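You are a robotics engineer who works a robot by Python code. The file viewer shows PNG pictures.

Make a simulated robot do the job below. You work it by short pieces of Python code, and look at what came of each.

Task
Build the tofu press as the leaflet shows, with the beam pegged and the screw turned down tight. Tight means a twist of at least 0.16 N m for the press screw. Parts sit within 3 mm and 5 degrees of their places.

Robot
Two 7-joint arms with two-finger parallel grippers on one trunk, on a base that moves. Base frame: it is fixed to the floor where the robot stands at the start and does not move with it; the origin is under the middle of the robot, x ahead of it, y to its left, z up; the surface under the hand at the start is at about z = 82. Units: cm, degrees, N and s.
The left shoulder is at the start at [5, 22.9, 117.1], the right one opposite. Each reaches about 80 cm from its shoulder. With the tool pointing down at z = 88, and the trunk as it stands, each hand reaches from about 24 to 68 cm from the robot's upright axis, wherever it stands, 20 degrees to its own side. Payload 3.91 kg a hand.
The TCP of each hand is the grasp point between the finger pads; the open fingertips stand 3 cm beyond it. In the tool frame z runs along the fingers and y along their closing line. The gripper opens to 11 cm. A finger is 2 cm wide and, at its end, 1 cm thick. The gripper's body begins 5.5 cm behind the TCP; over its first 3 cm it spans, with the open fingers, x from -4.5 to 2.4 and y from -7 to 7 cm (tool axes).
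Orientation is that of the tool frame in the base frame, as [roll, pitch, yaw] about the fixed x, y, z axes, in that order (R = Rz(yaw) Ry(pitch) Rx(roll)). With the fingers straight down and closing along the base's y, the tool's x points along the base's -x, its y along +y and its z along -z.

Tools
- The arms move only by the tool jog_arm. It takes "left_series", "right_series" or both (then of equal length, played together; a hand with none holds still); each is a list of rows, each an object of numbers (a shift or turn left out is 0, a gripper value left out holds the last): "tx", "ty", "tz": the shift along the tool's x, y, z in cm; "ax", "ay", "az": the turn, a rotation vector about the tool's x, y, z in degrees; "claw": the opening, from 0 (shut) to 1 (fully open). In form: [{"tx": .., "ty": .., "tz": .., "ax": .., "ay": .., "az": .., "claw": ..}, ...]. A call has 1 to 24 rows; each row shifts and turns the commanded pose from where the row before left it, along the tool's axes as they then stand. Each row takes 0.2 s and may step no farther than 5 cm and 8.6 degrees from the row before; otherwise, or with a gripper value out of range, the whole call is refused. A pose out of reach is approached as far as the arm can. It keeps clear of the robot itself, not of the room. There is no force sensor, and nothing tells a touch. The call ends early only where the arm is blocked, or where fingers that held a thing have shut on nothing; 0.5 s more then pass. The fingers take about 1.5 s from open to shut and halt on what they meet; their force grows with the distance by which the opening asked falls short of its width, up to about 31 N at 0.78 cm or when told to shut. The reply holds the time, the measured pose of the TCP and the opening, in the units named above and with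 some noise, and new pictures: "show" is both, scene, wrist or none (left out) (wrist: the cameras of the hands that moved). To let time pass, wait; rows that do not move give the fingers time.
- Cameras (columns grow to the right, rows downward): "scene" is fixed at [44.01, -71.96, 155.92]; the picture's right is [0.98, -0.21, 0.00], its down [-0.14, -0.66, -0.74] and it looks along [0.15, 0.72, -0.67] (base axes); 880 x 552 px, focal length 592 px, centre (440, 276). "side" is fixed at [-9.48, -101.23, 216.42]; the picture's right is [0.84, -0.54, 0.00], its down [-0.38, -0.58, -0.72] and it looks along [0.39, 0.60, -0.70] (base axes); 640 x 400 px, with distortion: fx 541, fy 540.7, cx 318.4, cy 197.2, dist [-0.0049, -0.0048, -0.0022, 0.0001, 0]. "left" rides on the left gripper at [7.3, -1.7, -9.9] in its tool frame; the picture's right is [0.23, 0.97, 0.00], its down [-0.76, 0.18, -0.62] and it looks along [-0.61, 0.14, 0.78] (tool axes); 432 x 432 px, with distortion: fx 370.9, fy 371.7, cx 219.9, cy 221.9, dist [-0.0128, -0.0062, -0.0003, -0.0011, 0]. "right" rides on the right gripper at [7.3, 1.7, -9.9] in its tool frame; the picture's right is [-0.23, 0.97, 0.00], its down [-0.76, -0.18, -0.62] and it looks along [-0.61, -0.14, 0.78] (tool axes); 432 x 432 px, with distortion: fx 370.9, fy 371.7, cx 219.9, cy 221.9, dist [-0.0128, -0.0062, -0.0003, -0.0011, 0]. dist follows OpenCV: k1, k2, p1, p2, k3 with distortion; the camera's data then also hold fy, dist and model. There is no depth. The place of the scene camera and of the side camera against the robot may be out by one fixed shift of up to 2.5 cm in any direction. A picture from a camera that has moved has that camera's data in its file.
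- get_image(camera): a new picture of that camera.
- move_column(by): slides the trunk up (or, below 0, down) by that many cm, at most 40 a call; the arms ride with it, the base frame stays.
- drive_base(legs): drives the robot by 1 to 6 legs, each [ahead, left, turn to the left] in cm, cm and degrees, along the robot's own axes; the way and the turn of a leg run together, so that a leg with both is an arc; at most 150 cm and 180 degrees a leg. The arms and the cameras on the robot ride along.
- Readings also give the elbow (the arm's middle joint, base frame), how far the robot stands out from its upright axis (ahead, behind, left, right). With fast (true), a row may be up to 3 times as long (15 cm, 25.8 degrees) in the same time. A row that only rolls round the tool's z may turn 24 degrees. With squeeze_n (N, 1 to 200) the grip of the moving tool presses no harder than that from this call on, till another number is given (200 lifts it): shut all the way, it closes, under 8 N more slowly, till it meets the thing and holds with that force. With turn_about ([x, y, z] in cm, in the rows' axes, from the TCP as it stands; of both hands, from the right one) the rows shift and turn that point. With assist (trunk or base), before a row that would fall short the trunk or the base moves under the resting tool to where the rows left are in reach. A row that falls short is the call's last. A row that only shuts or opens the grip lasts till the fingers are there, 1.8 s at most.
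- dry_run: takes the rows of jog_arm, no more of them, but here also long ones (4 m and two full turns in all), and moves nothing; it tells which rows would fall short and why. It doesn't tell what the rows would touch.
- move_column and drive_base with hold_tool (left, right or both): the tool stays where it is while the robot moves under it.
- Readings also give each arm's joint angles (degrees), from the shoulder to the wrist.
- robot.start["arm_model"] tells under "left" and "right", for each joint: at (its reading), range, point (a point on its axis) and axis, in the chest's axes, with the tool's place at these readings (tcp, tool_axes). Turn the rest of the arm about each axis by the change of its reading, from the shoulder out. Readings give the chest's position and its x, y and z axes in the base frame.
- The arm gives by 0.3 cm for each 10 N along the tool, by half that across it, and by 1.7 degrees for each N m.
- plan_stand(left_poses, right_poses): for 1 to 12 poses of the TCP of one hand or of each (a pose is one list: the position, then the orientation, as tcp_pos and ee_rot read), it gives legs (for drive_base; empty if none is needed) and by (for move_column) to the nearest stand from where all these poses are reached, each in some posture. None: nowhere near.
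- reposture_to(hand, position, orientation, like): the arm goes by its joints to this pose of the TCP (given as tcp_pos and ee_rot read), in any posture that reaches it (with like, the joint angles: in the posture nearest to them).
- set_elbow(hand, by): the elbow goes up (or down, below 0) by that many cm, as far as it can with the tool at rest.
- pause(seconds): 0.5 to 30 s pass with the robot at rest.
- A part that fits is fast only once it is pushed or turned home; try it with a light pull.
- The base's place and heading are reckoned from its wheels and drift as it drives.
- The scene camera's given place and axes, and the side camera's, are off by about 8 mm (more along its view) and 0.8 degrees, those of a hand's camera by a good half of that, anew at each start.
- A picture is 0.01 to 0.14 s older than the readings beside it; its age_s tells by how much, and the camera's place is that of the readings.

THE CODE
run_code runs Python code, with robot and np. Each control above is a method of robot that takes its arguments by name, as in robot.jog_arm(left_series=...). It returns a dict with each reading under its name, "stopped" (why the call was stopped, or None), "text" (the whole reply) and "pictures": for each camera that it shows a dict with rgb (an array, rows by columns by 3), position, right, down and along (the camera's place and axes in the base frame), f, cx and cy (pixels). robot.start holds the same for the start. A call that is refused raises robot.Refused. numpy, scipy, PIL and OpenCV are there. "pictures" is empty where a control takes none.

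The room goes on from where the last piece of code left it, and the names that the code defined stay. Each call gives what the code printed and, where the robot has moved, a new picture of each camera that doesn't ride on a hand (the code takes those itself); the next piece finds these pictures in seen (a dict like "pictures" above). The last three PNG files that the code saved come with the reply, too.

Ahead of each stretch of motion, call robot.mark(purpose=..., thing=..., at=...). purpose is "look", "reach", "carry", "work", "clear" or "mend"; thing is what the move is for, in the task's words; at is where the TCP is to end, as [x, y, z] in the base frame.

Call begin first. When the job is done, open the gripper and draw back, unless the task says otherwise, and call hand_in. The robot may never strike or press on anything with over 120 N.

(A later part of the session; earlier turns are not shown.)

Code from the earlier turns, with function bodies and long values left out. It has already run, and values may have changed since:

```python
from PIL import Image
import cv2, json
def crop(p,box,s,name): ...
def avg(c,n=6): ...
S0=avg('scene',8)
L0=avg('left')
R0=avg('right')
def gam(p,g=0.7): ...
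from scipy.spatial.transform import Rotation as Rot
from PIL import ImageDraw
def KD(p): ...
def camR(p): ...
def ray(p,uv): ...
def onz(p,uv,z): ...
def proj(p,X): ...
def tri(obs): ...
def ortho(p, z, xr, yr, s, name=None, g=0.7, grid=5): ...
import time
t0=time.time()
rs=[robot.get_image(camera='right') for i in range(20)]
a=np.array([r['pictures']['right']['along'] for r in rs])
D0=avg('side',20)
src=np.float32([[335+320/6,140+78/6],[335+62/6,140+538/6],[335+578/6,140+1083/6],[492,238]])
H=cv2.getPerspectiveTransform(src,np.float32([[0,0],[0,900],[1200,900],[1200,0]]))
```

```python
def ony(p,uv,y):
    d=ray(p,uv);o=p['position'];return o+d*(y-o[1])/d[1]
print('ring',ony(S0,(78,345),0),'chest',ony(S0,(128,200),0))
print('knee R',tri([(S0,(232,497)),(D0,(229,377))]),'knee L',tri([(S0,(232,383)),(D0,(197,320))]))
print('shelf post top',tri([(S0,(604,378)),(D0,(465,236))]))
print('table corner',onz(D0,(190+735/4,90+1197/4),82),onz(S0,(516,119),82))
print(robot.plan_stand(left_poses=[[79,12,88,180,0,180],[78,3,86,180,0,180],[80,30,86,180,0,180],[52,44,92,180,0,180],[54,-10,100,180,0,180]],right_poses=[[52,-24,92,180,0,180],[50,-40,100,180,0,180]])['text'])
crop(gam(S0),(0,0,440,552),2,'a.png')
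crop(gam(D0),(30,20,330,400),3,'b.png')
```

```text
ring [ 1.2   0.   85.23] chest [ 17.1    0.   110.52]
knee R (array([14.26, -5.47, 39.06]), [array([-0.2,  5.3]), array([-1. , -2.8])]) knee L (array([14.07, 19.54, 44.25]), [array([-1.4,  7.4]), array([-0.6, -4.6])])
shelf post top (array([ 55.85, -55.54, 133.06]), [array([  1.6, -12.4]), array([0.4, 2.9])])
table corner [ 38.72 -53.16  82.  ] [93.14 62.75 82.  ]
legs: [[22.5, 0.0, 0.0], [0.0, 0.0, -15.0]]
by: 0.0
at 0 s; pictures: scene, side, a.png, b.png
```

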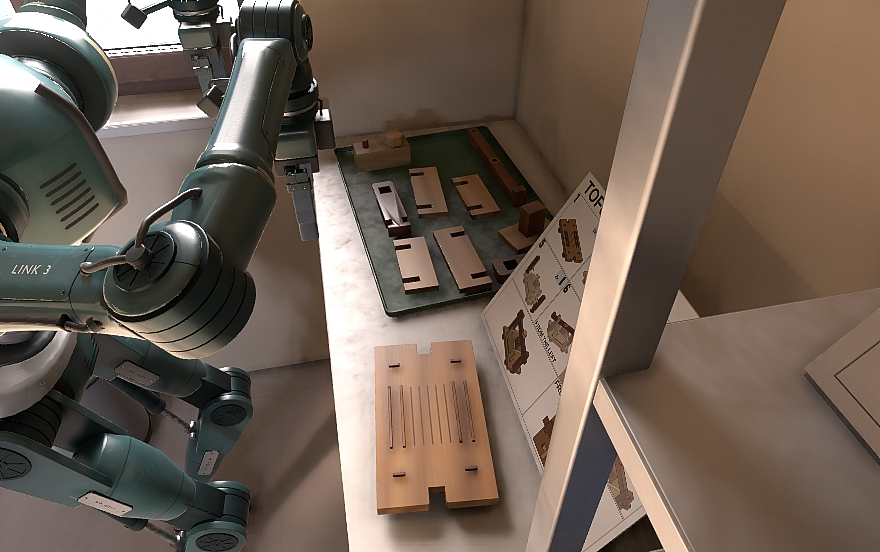

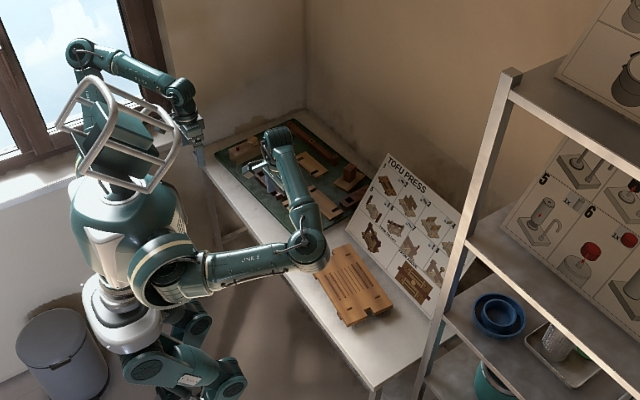

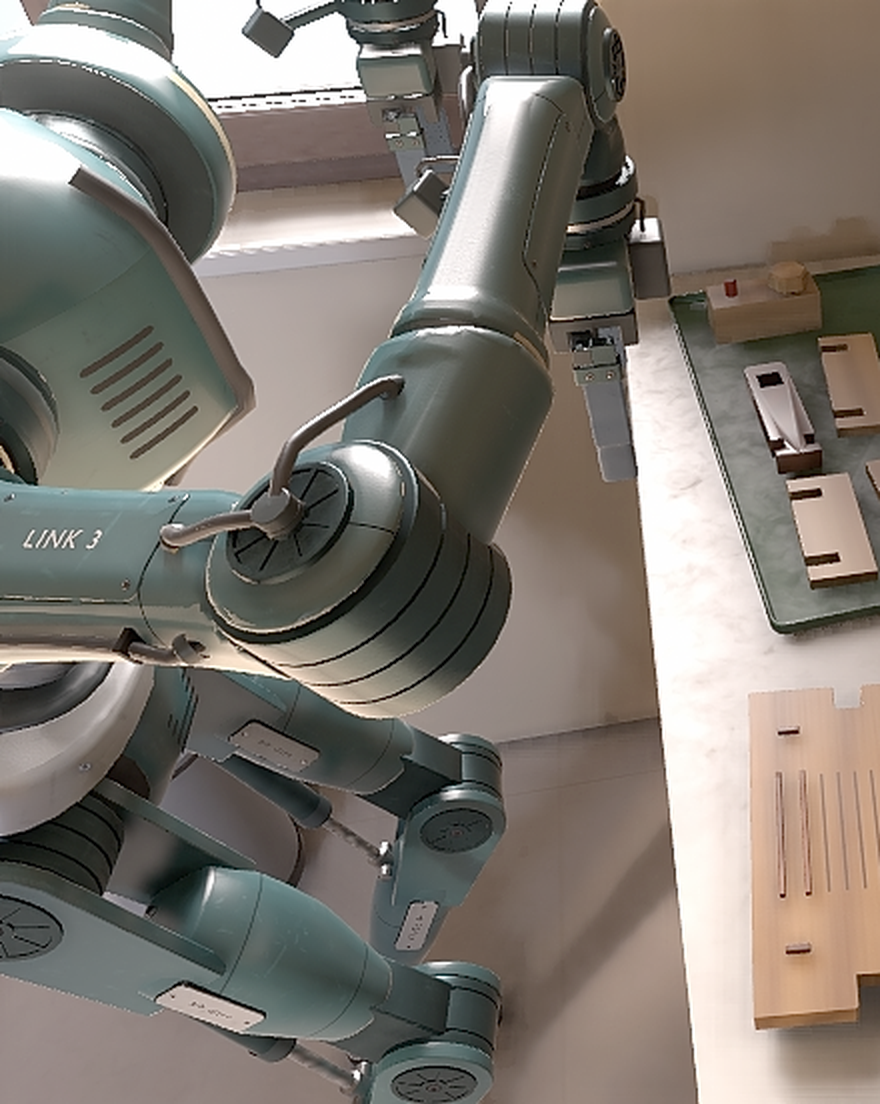

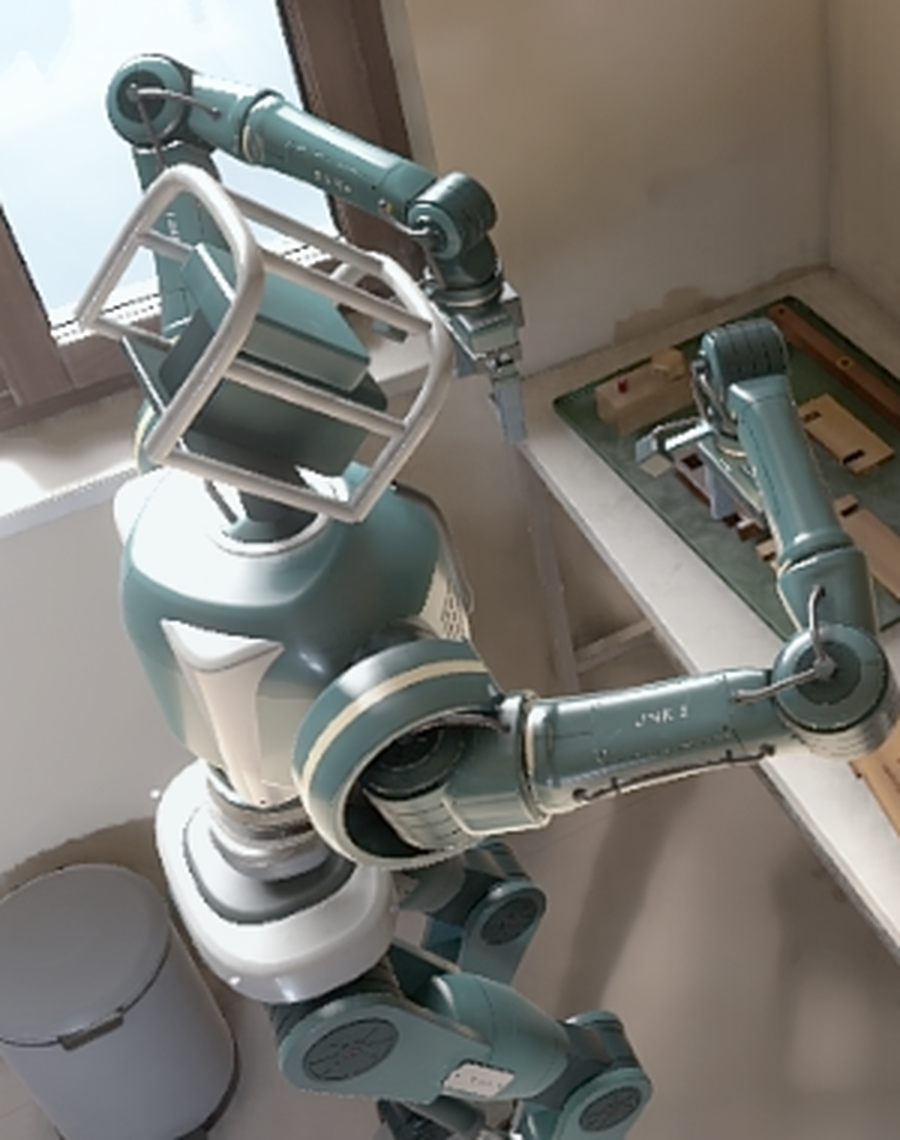

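```python
def vline(obs):
    A=[];b=[]
    for p,uv in obs:
        d=ray(p,uv)[:2];n=np.array([-d[1],d[0]]);n/=np.linalg.norm(n);A.append(n);b.append(n@p['position'][:2])
    return np.linalg.lstsq(np.array(A),np.array(b),rcond=None)[0]
print('post left edge',vline([(S0,(600,220)),(S0,(545,470)),(D0,(498,85)),(D0,(440,290))]))
print('wall corner',vline([(S0,(517,100)),(D0,(307,100))]))
print('table back-left',onz(S0,(336,137),82),onz(D0,(204,146),82),onz(L0,(432,175),82))
AM=robot.start['arm_model']
def fk(h,q,full=False):
    m=AM[h];T=np.eye(4);pts=[];axs=[]
    for i in range(7):
        a=np.array(m['axis'][i]);a=a/np.linalg.norm(a);p=np.array(m['point'][i])
        pts.append(T[:3,:3]@p+T[:3,3]);axs.append(T[:3,:3]@a)
        R=cv2.Rodrigues(a*np.radians(q[i]-m['at'][i]))[0]
        Ti=np.eye(4);Ti[:3,:3]=R;Ti[:3,3]=p-R@p;T=T@Ti
    R0_=np.array(m['tool_axes']).T
    u,s,vt=np.linalg.svd(R0_)
    p=T[:3,:3]@m['tcp']+T[:3,3];R=T[:3,:3]@u@vt
    return (p,R,np.array(pts),np.array(axs)) if full else (p,R)
def rv(R): return Rot.from_matrix(R).as_rotvec()
def RX(a): return Rot.from_euler('x',a,degrees=True).as_matrix()
def RY(a): return Rot.from_euler('y',a,degrees=True).as_matrix()
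def RZ(a): return Rot.from_euler('z',a,degrees=True).as_matrix()
def eul(R): return Rot.from_matrix(R).as_euler('xyz',degrees=True)
def fe(e): return Rot.from_euler('xyz',e,degrees=True).as_matrix()
DOWN=np.diag([-1.,1,-1])
CH=np.array([0,0,117.1]);CR=np.eye(3)
def ik(h,p,R,q0,ch=None,it=60,center=0.02):
    ch=CH if ch is None else ch
    p=CR.T@(np.array(p)-ch);R=CR.T@R;q=np.array(q0,float);rg=np.array(AM[h]['range']);mid=rg.mean(1);hw=(rg[:,1]-rg[:,0])/2
    for k in range(it):
        pp,RR,pts,axs=fk(h,q,True)
        e=np.r_[p-pp,20*rv(R@RR.T)]
        J=np.vstack([np.cross(axs,pp-pts).T,20*axs.T])
        Ji=J.T@np.linalg.inv(J@J.T+1.0*np.eye(6))
        g=-((q-mid)/hw)**5*center*(k<it-8)
        dq=Ji@e+(np.eye(7)-Ji@J)@g
        dq*=min(1,0.25/max(1e-9,abs(dq).max()))
        q=np.clip(q+np.degrees(dq),rg[:,0]+1,rg[:,1]-1)
    pp,RR,pts,axs=fk(h,q,True)
    return q,np.linalg.norm(np.r_[p-pp,20*rv(R@RR.T)]),CR@pts[3]+ch
qL=np.array(robot.start['left_joint angles']);qR=np.array(robot.start['right_joint angles'])
for ch in [np.array([19,-5,117.1])]:
    q=qL
    for n,p,R in [('pre',[58,25,105],DOWN),('A',[63,28,85.5],DOWN),('B',[65,8,85.5],DOWN),('D',[73,27,85.5],DOWN),('lid',[79,12,89],DOWN),('post2',[76,3,86],DOWN),('beam',[80,25,86],DOWN),('peg',[52,44,92],DOWN),
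        ('mid',[55,5,100],RX(-45)@RZ(45)@DOWN),('ho',[52,-8,100],RX(-90)@RZ(90)@DOWN),('mid',[55,5,100],DOWN),('ho2',[52,-8,100],RX(-90)@RZ(-90)@DOWN),('mid',[55,5,100],DOWN),('ctr',[53,-24,95],DOWN),('ctr',[53,-24,112],DOWN),('peg',[51,-39,106],DOWN)]:
        q,e,el=ik('left',p,R,q,ch);print(n,q.round(0),round(e,2),el)
    q=qR
    for n,p,R in [('ho',[52,-8,103],RZ(90)@DOWN),('w',[52,-24,93],DOWN),('ho',[52,-8,103],RZ(-90)@DOWN),('w',[52,-24,93],DOWN),('post2',[76,3,86],DOWN),('lid',[79,12,89],DOWN),('screw',[53,-24,112],DOWN)]:
        q,e,el=ik('right',p,R,q,ch);print(n,q.round(0),round(e,2),el)
```

```text
post left edge [ 54.83 -53.83]
wall corner [96.58 72.81]
table back-left [46.33 63.14 82.  ] [43.44 64.57 82.  ] [39.59 52.67 82.  ]
pre [ -32.  124.   32.  117.  -66.   73. -138.] 0.0 [ 35.13  42.87 131.86]
A [ -64.  134.   27.  100.  -75.   45. -142.] 0.0 [ 44.6   39.69 125.21]
B [ -65.  146.   45.   99.  -78.   49. -115.] 11.74 [ 48.61  34.07 127.01]
D [ -65.  146.   26.   74.  -50.   47. -162.] 7.02 [ 48.5   34.5  126.55]
lid [ -65.  146.   46.   67.  -58.   59. -146.] 18.71 [ 48.61  34.05 127.03]
post2 [ -65.  146.   49.   76.  -65.   55. -130.] 23.99 [ 48.61  33.97 127.14]
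beam [ -65.  146.   32.   57.  -44.   55. -168.] 16.74 [ 48.55  34.36 126.68]
peg [  -4.  110.  -24.  109.  -78.   58. -168.] 0.0 [ 26.56  47.34 126.68]
mid [ -53.  130.   38.  126.  -35.   25. -110.] 0.0 [ 41.67  40.74 128.56]
ho [-65. 146.  34. 123. -99. -49.  -5.] 9.37 [ 48.56  34.31 126.72]
mid [ -26.  146.   15.  119. -163.  -37.   16.] 21.94 [ 37.32  34.8  139.51]
ho2 [ -65.  102.  146.  143. -163.    0.  -39.] 58.07 [ 30.12  47.99 121.78]
mid [ -25.  146.   17.  118. -163.  -43.   15.] 22.5 [ 36.6   34.76 139.95]
ctr [ -41.  146.   35.  112. -163.  -21.   40.] 41.68 [ 42.47  34.28 135.96]
ctr [ -23.  146.   46.   99. -163.  -54.   45.] 38.23 [ 35.69  34.03 140.94]
peg [ -31.  146.   50.  101. -163.  -37.   52.] 52.03 [ 38.64  33.96 139.3 ]
ho [  91.   22.  -82.  118.  -85.   97. -171.] 0.83 [ 53.45 -37.76 118.  ]
w [  81.   56.  -91.  131. -100.   87. -104.] 0.0 [ 42.71 -52.52 114.08]
ho [ 97.  23. -87. 118. -82.  92.   6.] 0.0 [ 53.16 -38.01 120.66]
w [  86.   56.  -97.  131.  -99.   84. -104.] 0.0 [ 42.95 -52.46 115.45]
post2 [  77.  -22.  -92.   10.  -95.   79. -144.] 3.9 [ 51.27 -14.43 110.77]
lid [  80.  -17.  -93.   17.  -95.   79. -134.] 14.51 [ 52.64 -16.96 112.04]
screw [ 109.   53.  -82.  124.  -68.  102. -106.] 0.0 [ 43.06 -51.47 123.91]
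at 0 s; pictures: none, as the robot has not moved
```

```python
robot.mark(purpose='reach',thing='first long wall',at=[47.3,18.1,114.4])
r=robot.drive_base(legs=[[19,-3,0]])
print(r['text'])
last=r
L1=avg('left');R1=avg('right');S1=avg('scene')
def show(p,name,s=2.5,g=0.7,grid=True):
    im=Image.fromarray(gam(p,g)); im=im.resize((int(im.width*s),int(im.height*s)),Image.LANCZOS); im.save(name)
show(L1,'a.png');show(R1,'b.png')
```

```text
t: 1.9
left_tcp_pos: [47.29, 17.97, 114.32]
left_ee_rot: [180.0, 0.0, 180.0]
left_width: 11.03
left_joint angles: [-13.4, 130.7, 42.5, 132.1, -45.4, 79.5, -121.9]
left_elbow: [30.59, 42.59, 137.38]
right_tcp_pos: [59.4, -12.93, 113.25]
right_ee_rot: [-179.9, -0.1, 180.0]
right_width: 11.0
right_joint angles: [102.4, 31.3, -76.9, 104.1, -74.4, 106.0, -103.7]
right_elbow: [50.95, -40.3, 123.54]
trunk travel left (down, up): [-39.1, 11.2]
robot x, y, heading: [18.76, -3.47, -0.1]
stands out: [45.0, 29.5, 52.6, 43.6]
chest position: [19.12, -3.05, 117.0]
chest axes: [[1.0, -0.0006, -0.0005], [0.0006, 1.0, 0.0001], [0.0005, -0.0001, 1.0]]
at 2 s; pictures: scene, side, a.png, b.png
```

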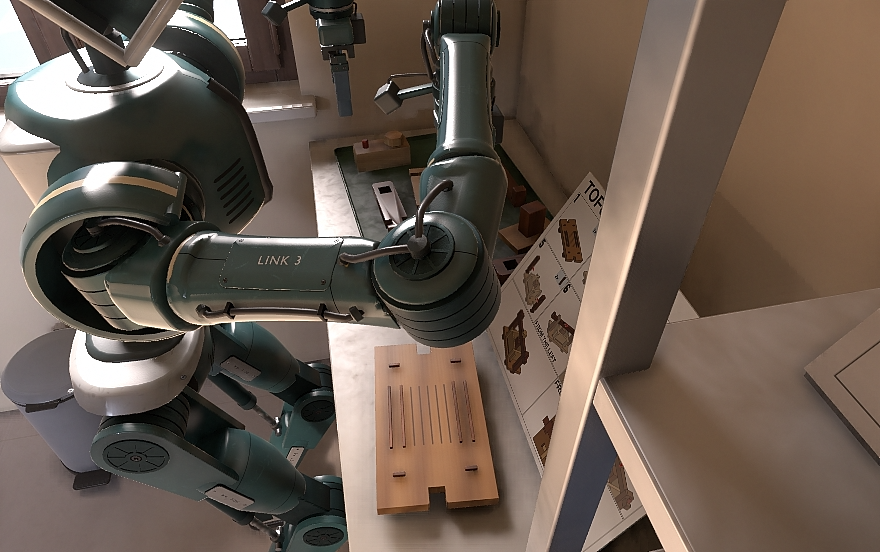

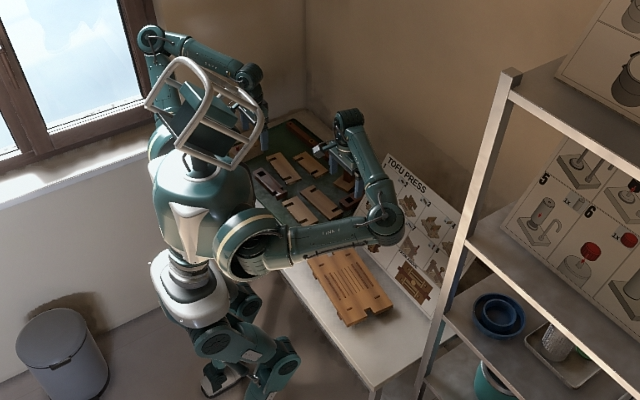

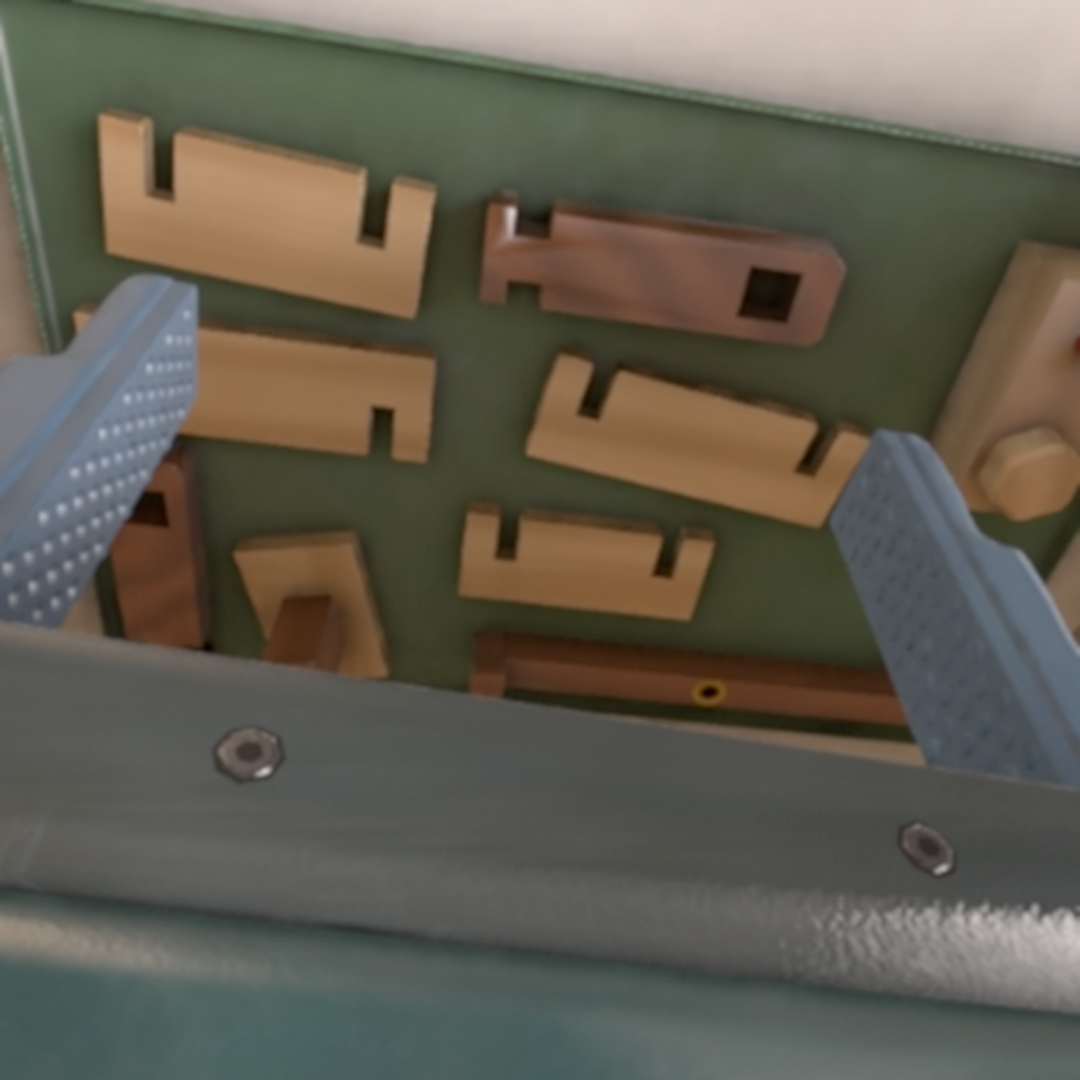

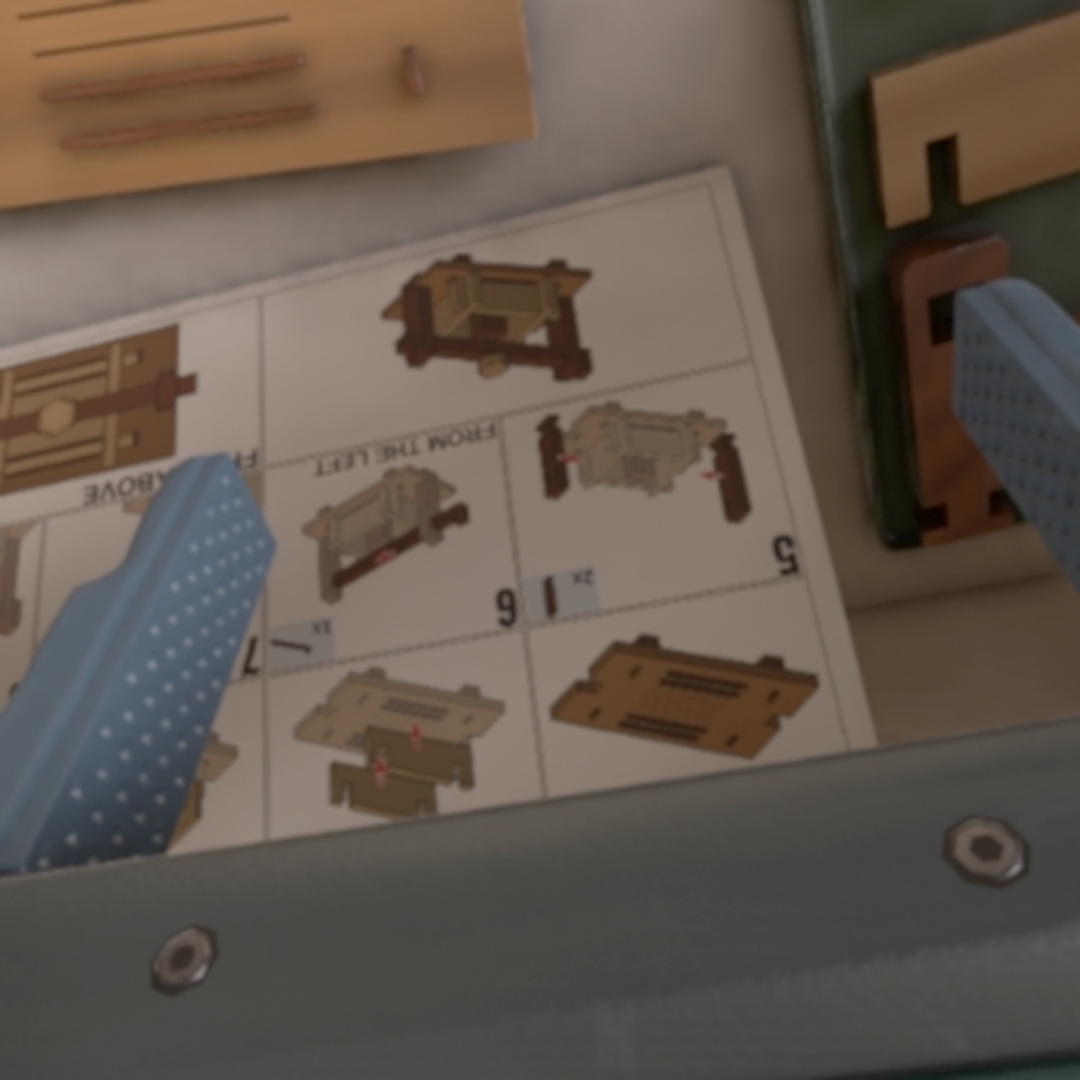

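```python
R1=avg('right',16);L1=avg('left',16);D1=avg('side',8)
def sharp(a,s=1.2,k=1.0):
    a=a.astype(np.float32);b=cv2.GaussianBlur(a,(0,0),s);return np.clip(a+k*(a-b),0,255).astype(np.uint8)
def norm(a):
    a=a.astype(np.float32);lo,hi=np.percentile(a,0.5),np.percentile(a,99.7);return np.clip((a-lo)/(hi-lo)*255,0,255).astype(np.uint8)
a=norm(sharp(R1['rgb'])[80:340,90:350][::-1,::-1])
Image.fromarray(a).resize((1300,1300),Image.LANCZOS).save('a.png')
a=norm(sharp(L1['rgb'])[30:290,20:360])
Image.fromarray(a).resize((1360,1040),Image.LANCZOS).save('b.png')
```

```text
at 2 s; pictures: a.png, b.png
```

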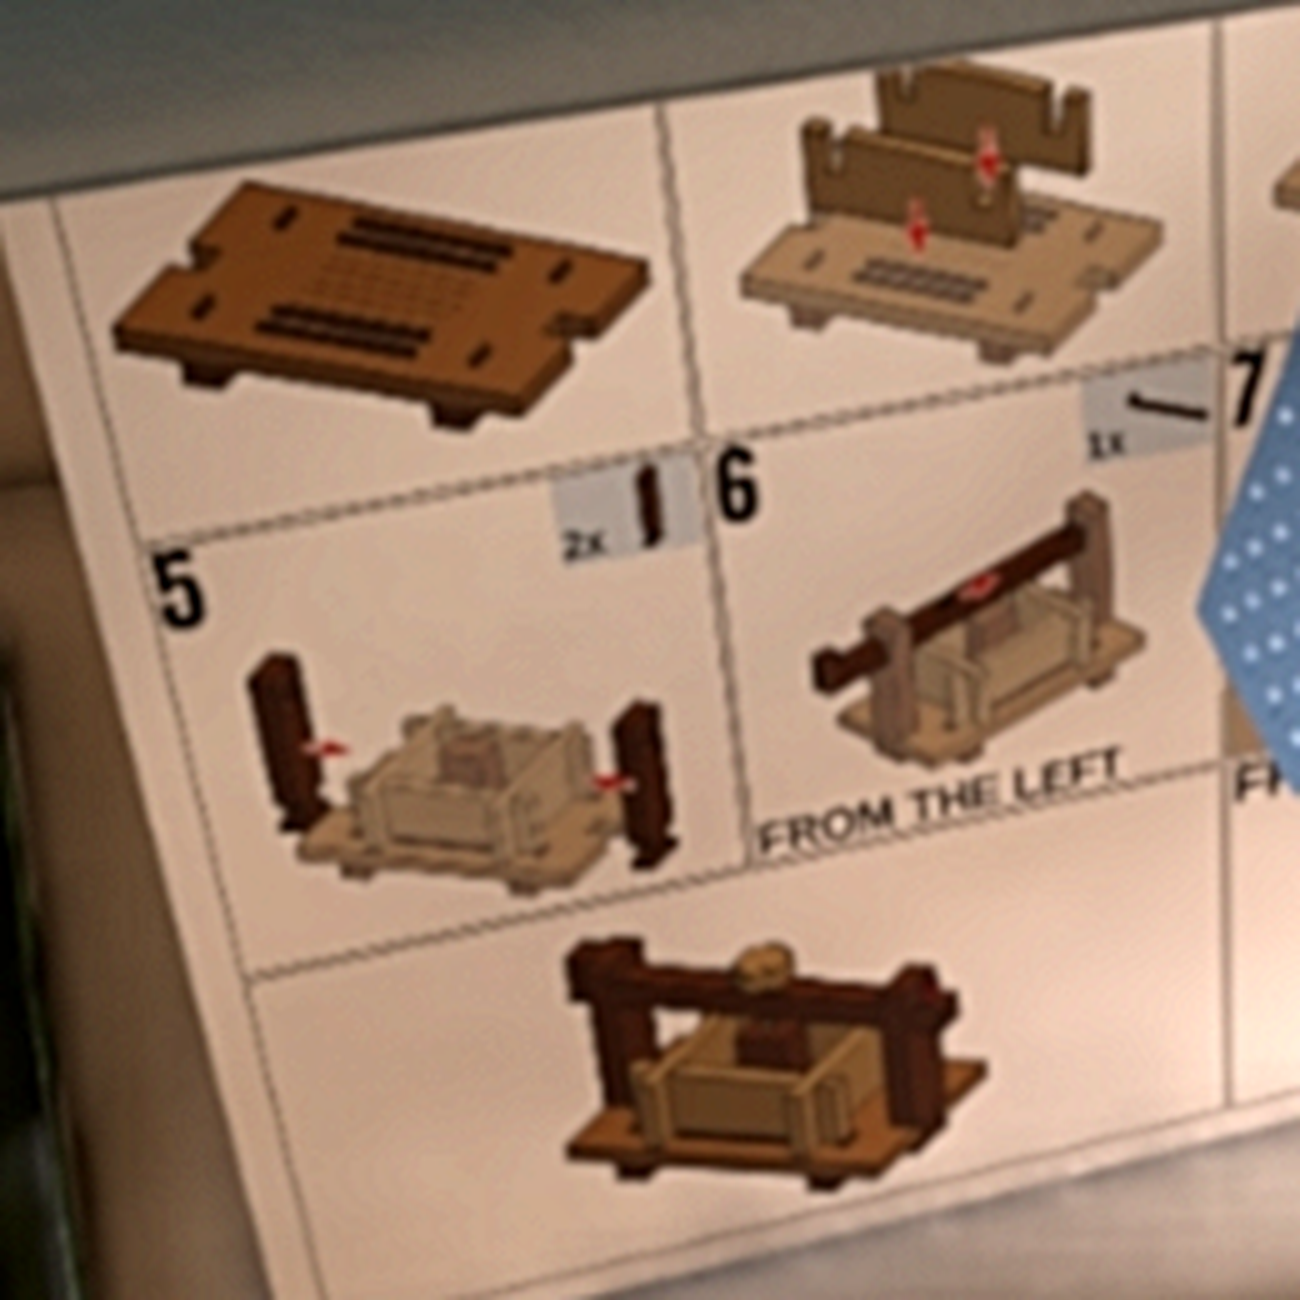

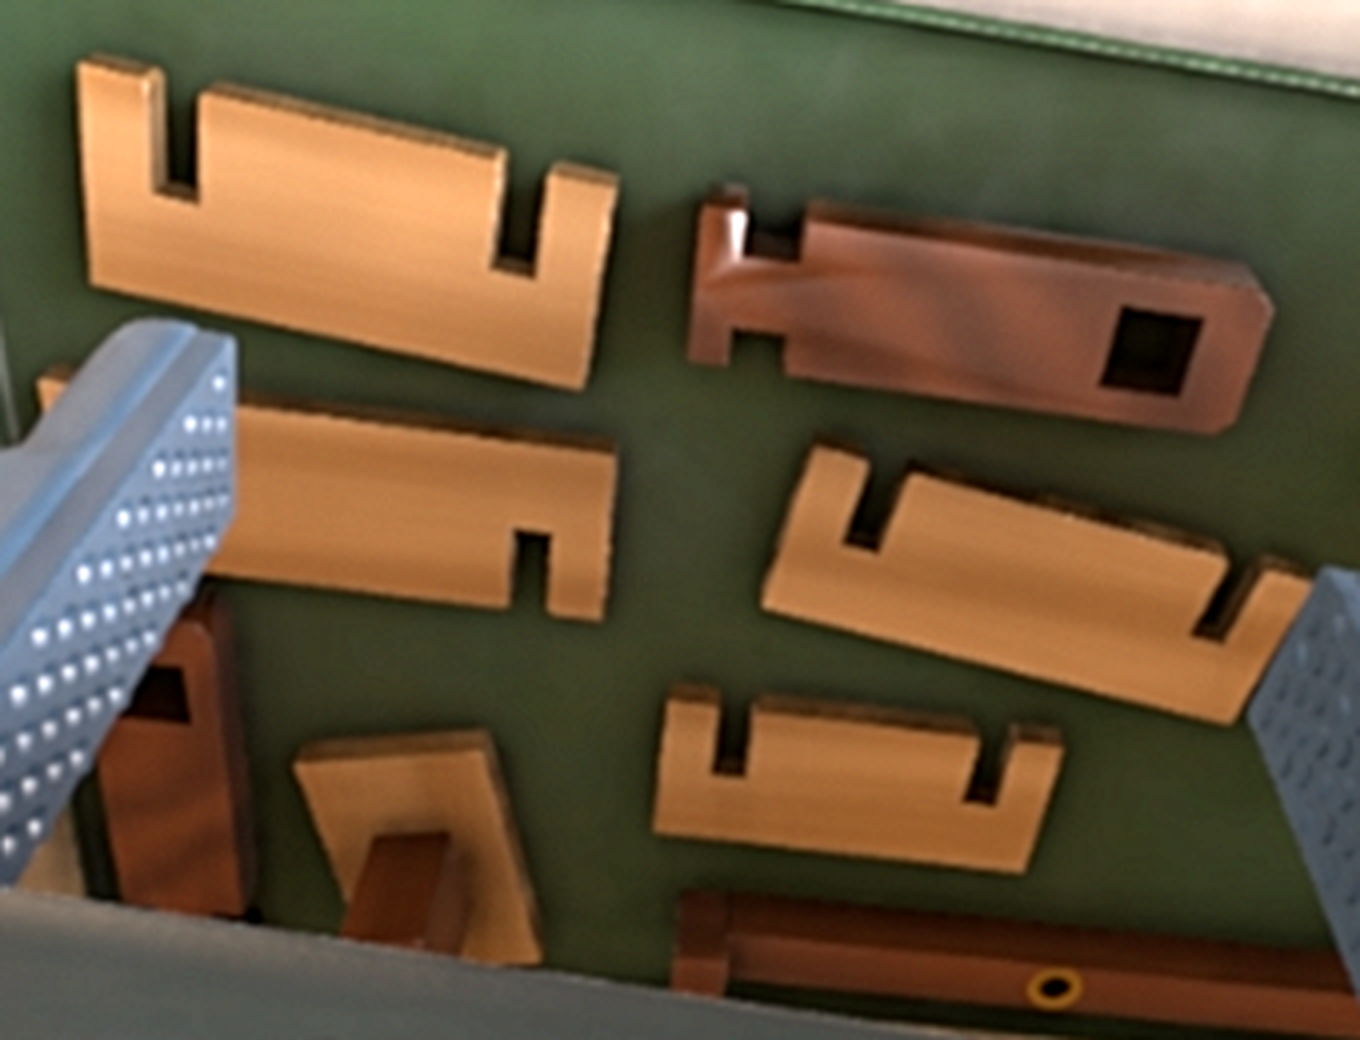

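```python
from scipy.optimize import least_squares
from scipy.ndimage import map_coordinates
PV={};PM={};PS={}   # value, prior mean, prior sigma
def par(n,v,s):
    v=np.atleast_1d(np.array(v,float));PV[n]=v.copy();PM[n]=v.copy();PS[n]=np.broadcast_to(np.array(s,float),v.shape).copy()
def rod(v): return cv2.Rodrigues(np.radians(np.array(v,float)))[0]
for c in ['left','right']: par('he_'+c,np.zeros(6),[.3,.3,.4,.35,.35,.35])
for c in ['scene','side']: par('he_'+c,np.zeros(6),[1.8,1.8,1.8,.7,.7,.7])
par('drive',np.zeros(3),[.25,.25,.25])
VIEWS={}
def addview(n,p,cam,pre=False,sp=0.08,sr=0.05):
    VIEWS[n]=dict(p=p,cam=cam,pre=pre,R=camR(p),o=np.array(p['position'],float))
    if cam in('left','right'): par('v_'+n,np.zeros(6),[sp]*3+[sr]*3)
def cam(n):
    v=VIEWS[n];R=v['R'];o=v['o'];he=PV['he_'+v['cam']]
    o=o+R@he[:3];R=R@rod(he[3:])
    if 'v_'+n in PV:
        d=PV['v_'+n];o=o+d[:3];R=rod(d[3:])@R
        if v['pre']:
            d=PV['drive'];Z=rod([0,0,d[2]]);o=Z@o+[d[0],d[1],0];R=Z@R
    q=dict(v['p']);q['position']=o;q['right'],q['down'],q['along']=R.T;return q
addview('S0',S0,'scene');addview('D0',D0,'side');addview('D1',D1,'side');addview('L0',L0,'left',True);addview('R0',R0,'right',True);addview('L1',L1,'left');addview('R1',R1,'right')
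def solve(names,resf,loss='soft_l1',verbose=True,cov=False):
    sz=[len(PV[n]) for n in names];ix=np.r_[0,np.cumsum(sz)]
    m=np.concatenate([PM[n] for n in names]);s=np.concatenate([PS[n] for n in names])
    def put(x):
        v=m+s*x
        for i,n in enumerate(names): PV[n]=v[ix[i]:ix[i+1]].copy()
    def f(x):
        put(x);r=resf()
        r=np.sign(r)*np.sqrt(2*np.log1p(r*r/2)) if loss=='cauchy' else np.sign(r)*np.sqrt(2*(np.sqrt(1+r*r)-1))
        return np.r_[r,x]
    x0=(np.concatenate([PV[n] for n in names])-m)/s
    def jac(x):
        f0=f(x);J=np.empty((len(f0),len(x)))
        for i in range(len(x)):
            y=x.copy();y[i]+=1e-4;J[:,i]=(f(y)-f0)/1e-4
        return J
    o=least_squares(f,x0,jac=jac,method='lm',max_nfev=12)
    put(o.x)
    C=np.sqrt(np.diag(np.linalg.inv(o.jac.T@o.jac)))*s
    if verbose:
        for i,n in enumerate(names): print(n,PV[n].round(2),'+-',C[ix[i]:ix[i+1]].round(2))
    return o
par('zt',82.4,0.6);par('wl',[16.8,6,1.0,6.0,1.2,3.0],[1,.5,.3,.5,.3,.3]);par('ws',[14,4.5],[1,.5])
par('A',[63,29,-4],[3,3,5]);par('B',[65,8,4],[3,3,5]);par('C',[56,8,0],[3,3,5]);par('D',[73,27,5],[3,3,5])
par('base',[52,-24,86,-5],[3,3,2,5]);par('bd',[15,26],[1,1])
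def corner(o,sx,sy):
    if o=='base':
        x,y,z,a=PV['base'];return np.array([x,y,z])+rod([0,0,a])@[sx*PV['bd'][0]/2,sy*PV['bd'][1]/2,0]
    x,y,a=PV[o];L=PV['wl'][0] if o in'AB' else PV['ws'][0]
    return np.array([x,y,PV['zt'][0]+PV['wl'][2]])+rod([0,0,a])@[sx*PV['wl'][1]/2,sy*L/2,0]
OBS=[]
def ob(v,off,s,l):
    for o,sx,sy,u,w in l: OBS.append((v,o,sx,sy,np.array([off[0]+u/s-.5,off[1]+w/s-.5])))
ob('S0',(325,110),5,[('C',-1,1,341,652),('C',1,1,495,632),('C',1,-1,570,880),('C',-1,-1,403,904),('B',-1,1,540,607),('B',1,1,683,577),('B',1,-1,835,862),('B',-1,-1,675,897),('A',-1,1,419,295),('A',1,1,552,283),('A',1,-1,616,509),('A',-1,-1,468,522),('D',-1,1,630,340),('D',1,1,763,319),('D',1,-1,878,497),('D',-1,-1,738,526)])
ob('S0',(360,325),5,[('base',-1,1,72,106),('base',1,1,555,73),('base',1,-1,695,864),('base',-1,-1,87,919)])
ob('L1',(20,30),4,[('C',-1,-1,78,64),('C',-1,1,617,184),('C',1,1,583,390),('C',1,-1,91,283),('B',-1,-1,39,381),('B',-1,1,617,455),('B',1,1,603,620),('A',-1,-1,817,447),('A',1,-1,762,606),('A',1,1,1232,724),('D',-1,-1,667,701),('D',1,-1,654,832),('D',1,1,1025,872),('D',-1,1,1063,745)])
ob('L0',(0,0),2,[('C',-1,1,266,416),('C',1,1,257,480),('B',-1,1,272,503),('A',-1,-1,348,500),('A',-1,1,558,543)])
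ob('R0',(0,0),2,[('base',-1,1,426,192.6),('base',1,1,455,428),('C',-1,-1,678,253),('C',1,-1,682,344),('B',-1,-1,657,393),('B',1,-1,670,461)])
ob('R1',(0,0),2.5,[('base',1,1,535,137),('B',-1,-1,872,79),('B',1,-1,887,227)])
def res0():
    cs={v:cam(v) for v in set(o[0] for o in OBS)}
    return np.concatenate([(proj(cs[v],corner(o,sx,sy))-uv)/0.5 for v,o,sx,sy,uv in OBS])
o=solve(['he_left','he_right','he_scene','drive','v_L0','v_L1','v_R0','v_R1','zt','wl','ws','A','B','C','D','base','bd'],res0)
print(np.std(res0())*.5,abs(res0()).max()*.5)
```

```text
he_left [ 0.14  0.09 -0.31 -0.27  0.22  0.15] +- [0.26 0.25 0.3  0.24 0.23 0.21]
he_right [-0.05 -0.05  0.41 -0.01 -0.26 -0.08] +- [0.25 0.26 0.29 0.28 0.28 0.27]
he_scene [-0.11  0.63 -0.13 -0.71  0.06  0.24] +- [0.54 0.53 0.76 0.22 0.26 0.26]
drive [ 0.1  -0.22  0.11] +- [0.16 0.16 0.14]
v_L0 [-0.   -0.03  0.02 -0.01 -0.   -0.  ] +- [0.08 0.07 0.07 0.05 0.05 0.05]
v_L1 [-0.    0.04 -0.    0.02 -0.    0.  ] +- [0.07 0.07 0.07 0.05 0.05 0.05]
v_R0 [ 0.01  0.01  0.01 -0.   -0.    0.01] +- [0.07 0.07 0.08 0.05 0.05 0.05]
v_R1 [-0.01 -0.01 -0.02 -0.    0.   -0.01] +- [0.07 0.07 0.08 0.05 0.05 0.05]
zt [82.58] +- [0.41]
wl [16.88  5.96  1.05  6.    1.2   3.  ] +- [0.15 0.06 0.28 0.5  0.3  0.3 ]
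ws [13.97  4.5 ] +- [0.13 0.5 ]
A [63.07 29.72 -3.28] +- [0.33 0.35 0.32]
B [64.89  7.52  4.59] +- [0.32 0.27 0.3 ]
C [56.3   7.49 -0.05] +- [0.29 0.26 0.29]
D [72.4  25.97  4.89] +- [0.37 0.34 0.38]
base [ 52.21 -26.06  85.27  -6.89] +- [0.3  0.34 0.38 0.27]
bd [15.09 25.95] +- [0.14 0.24]
0.32481468205436365 1.15760377992774
at 2 s; pictures: none, as the robot has not moved
```

```python
CH=np.array([19.03,-3.05,117.08])
HE0={'left':(np.array([7.3,-1.7,-9.9]),None),'right':(np.array([7.3,1.7,-9.9]),None)}
for h,p in (('left',L0),('right',R0)):
    Rt=fk(h,AM[h]['at'])[1]; print(h,(Rt.T@camR(p)).T.round(4).tolist())
    HE0[h]=(HE0[h][0],Rt.T@camR(p))
def toolcam(h,p):
    o,R=HE0[h];he=PV['he_'+h];q=dict(p);q['position']=o+R@he[:3];q['right'],q['down'],q['along']=(R@rod(he[3:])).T;return q
tips=np.array([[1,-5.5,3],[-1,-5.5,3],[1,5.5,3],[-1,5.5,3]])
for h,p in (('left',L1),('right',R1)): print((proj(toolcam(h,p),tips)+.5)*2.5)
print('table end',onz(cam('S0'),(310,141),82.3),onz(cam('S0'),(516,119),82.3))
RA=RZ(90+PV['A'][2])@DOWN
pA=np.r_[PV['A'][:2],93]+2.8*RA[:,0]
q,e,el=ik('left',pA,RA,[85,30,-90,100,-80,80,-50]);print(q,e,el)
for t in np.linspace(0,1,11):
    p,R,pts,_=fk('left',qL+(q-qL)*t,True);print(p+CH,R[:,2],pts[3]+CH)
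def row(p0,R0_,p1,R1_):
    t=R0_.T@(np.array(p1)-p0);a=np.degrees(rv(R0_.T@R1_))
    return dict(tx=float(t[0]),ty=float(t[1]),tz=float(t[2]),ax=float(a[0]),ay=float(a[1]),az=float(a[2]))
print(robot.dry_run(left_series=[row(np.array(last['left_tcp_pos']),DOWN,pA,RA)])['text'])
```

```text
left [[0.2275, 0.9738, -0.0001], [-0.7615, 0.1778, -0.6233], [-0.6069, 0.1419, 0.782]]
right [[-0.2287, 0.9735, 0.0006], [-0.7625, -0.1787, -0.6218], [-0.6052, -0.1427, 0.7832]]
[[188.86 279.67]
 [189.93 396.93]
 [876.63 425.68]
 [827.2  520.73]]
[[204.55 435.64]
 [258.02 534.64]
 [925.88 281.58]
 [924.29 404.61]]
table end [39.9  57.22 82.3 ] [91.43 56.83 82.3 ]
[ 86.9   62.03 -95.43 106.14 -93.7   82.57 -48.87] 1.922411286078527e-14 [ 40.28  46.3  116.01]
[ 47.3   17.95 114.31] [-0. -0. -1.] [ 30.39  42.47 137.4 ]
[ 49.62  22.88 114.81] [ 0.07 -0.06 -1.  ] [ 26.84  45.06 135.01]
[ 51.07  27.46 114.18] [ 0.13 -0.12 -0.98] [ 24.26  47.24 131.73]
[ 52.11  31.07 112.32] [ 0.16 -0.18 -0.97] [ 22.87  48.95 127.9 ]
[ 53.15  33.28 109.45] [ 0.17 -0.24 -0.96] [ 22.77  50.13 123.92]
[ 54.44  33.92 106.  ] [ 0.16 -0.28 -0.95] [ 23.93  50.76 120.2 ]
[ 56.    33.15 102.44] [ 0.12 -0.31 -0.94] [ 26.2   50.84 117.13]
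[57.7  31.4  99.16] [ 0.08 -0.31 -0.95] [ 29.33  50.39 115.01]
[59.4  29.31 96.4 ] [ 0.03 -0.25 -0.97] [ 32.97  49.45 114.07]
[61.1  27.59 94.29] [-0.   -0.15 -0.99] [ 36.75  48.06 114.41]
[62.91 26.93 93.  ] [ 0.  0. -1.] [ 40.28  46.3  116.01]
every row is in reach
at 2 s; pictures: scene, side
```

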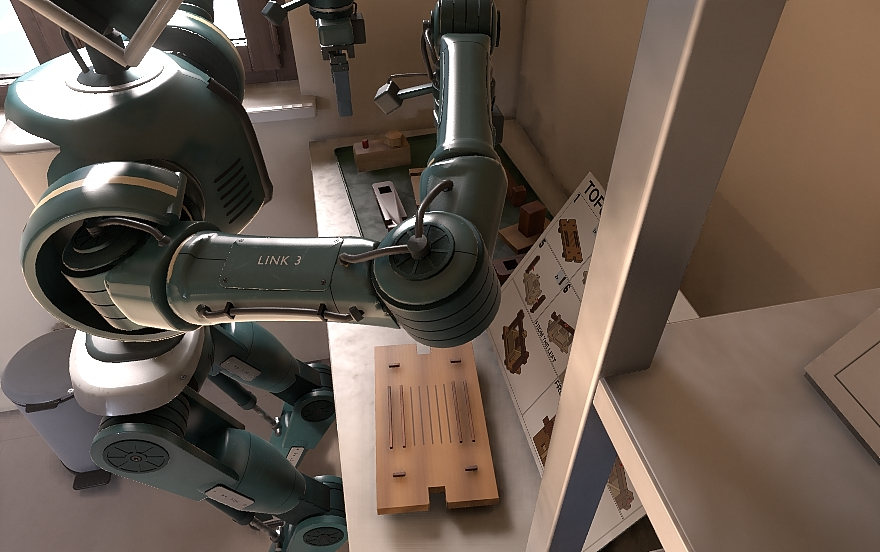

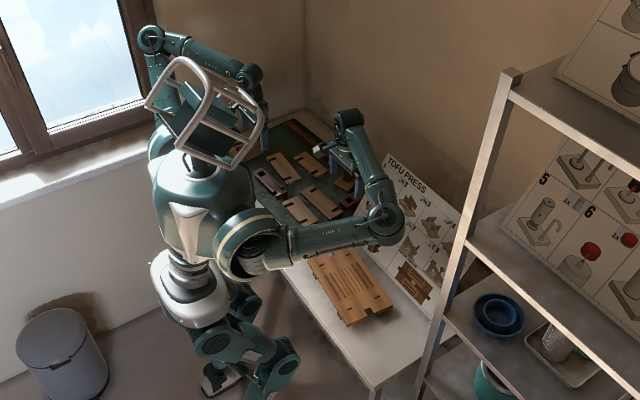

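```python
print(onz(cam('L0'),np.array([(347,0),(330,42),(306,112)]),0))
print(onz(cam('S0'),np.array([(258,370),(328,358)]),0))
print(onz(cam('D0'),np.array([(2,383),(25,371)]),0))
crop(gam(L0),(260,0,432,200),5,'a.png')
def tiles(l,name,s=10,r=30,g=0.7):
    ims=[]
    for p,(u,v) in l:
        ims.append(np.array(Image.fromarray(gam(p,g)).crop((u-r,v-r,u+r,v+r)).resize((2*r*s,2*r*s),Image.BICUBIC)))
    n=len(ims);c=2 if n<=4 else 3
    while len(ims)%c: ims.append(ims[0]*0)
    Image.fromarray(np.vstack([np.hstack(ims[i:i+c]) for i in range(0,len(ims),c)])).save(name)
tiles([(L1,(70,135)),(L1,(350,190)),(R1,(95,200)),(R1,(390,140))],'b.png')
crop(gam(D0),(0,130,320,400),4,'c.png')
```

```text
[[28.75 59.91  0.  ]
 [40.59 59.67  0.  ]
 [63.64 60.7  -0.  ]]
[[10.63 58.8   0.  ]
 [33.55 58.92  0.  ]]
[[-63.44  63.77   0.  ]
 [-53.94  64.31   0.  ]]
at 2 s; pictures: a.png, b.png, c.png
```

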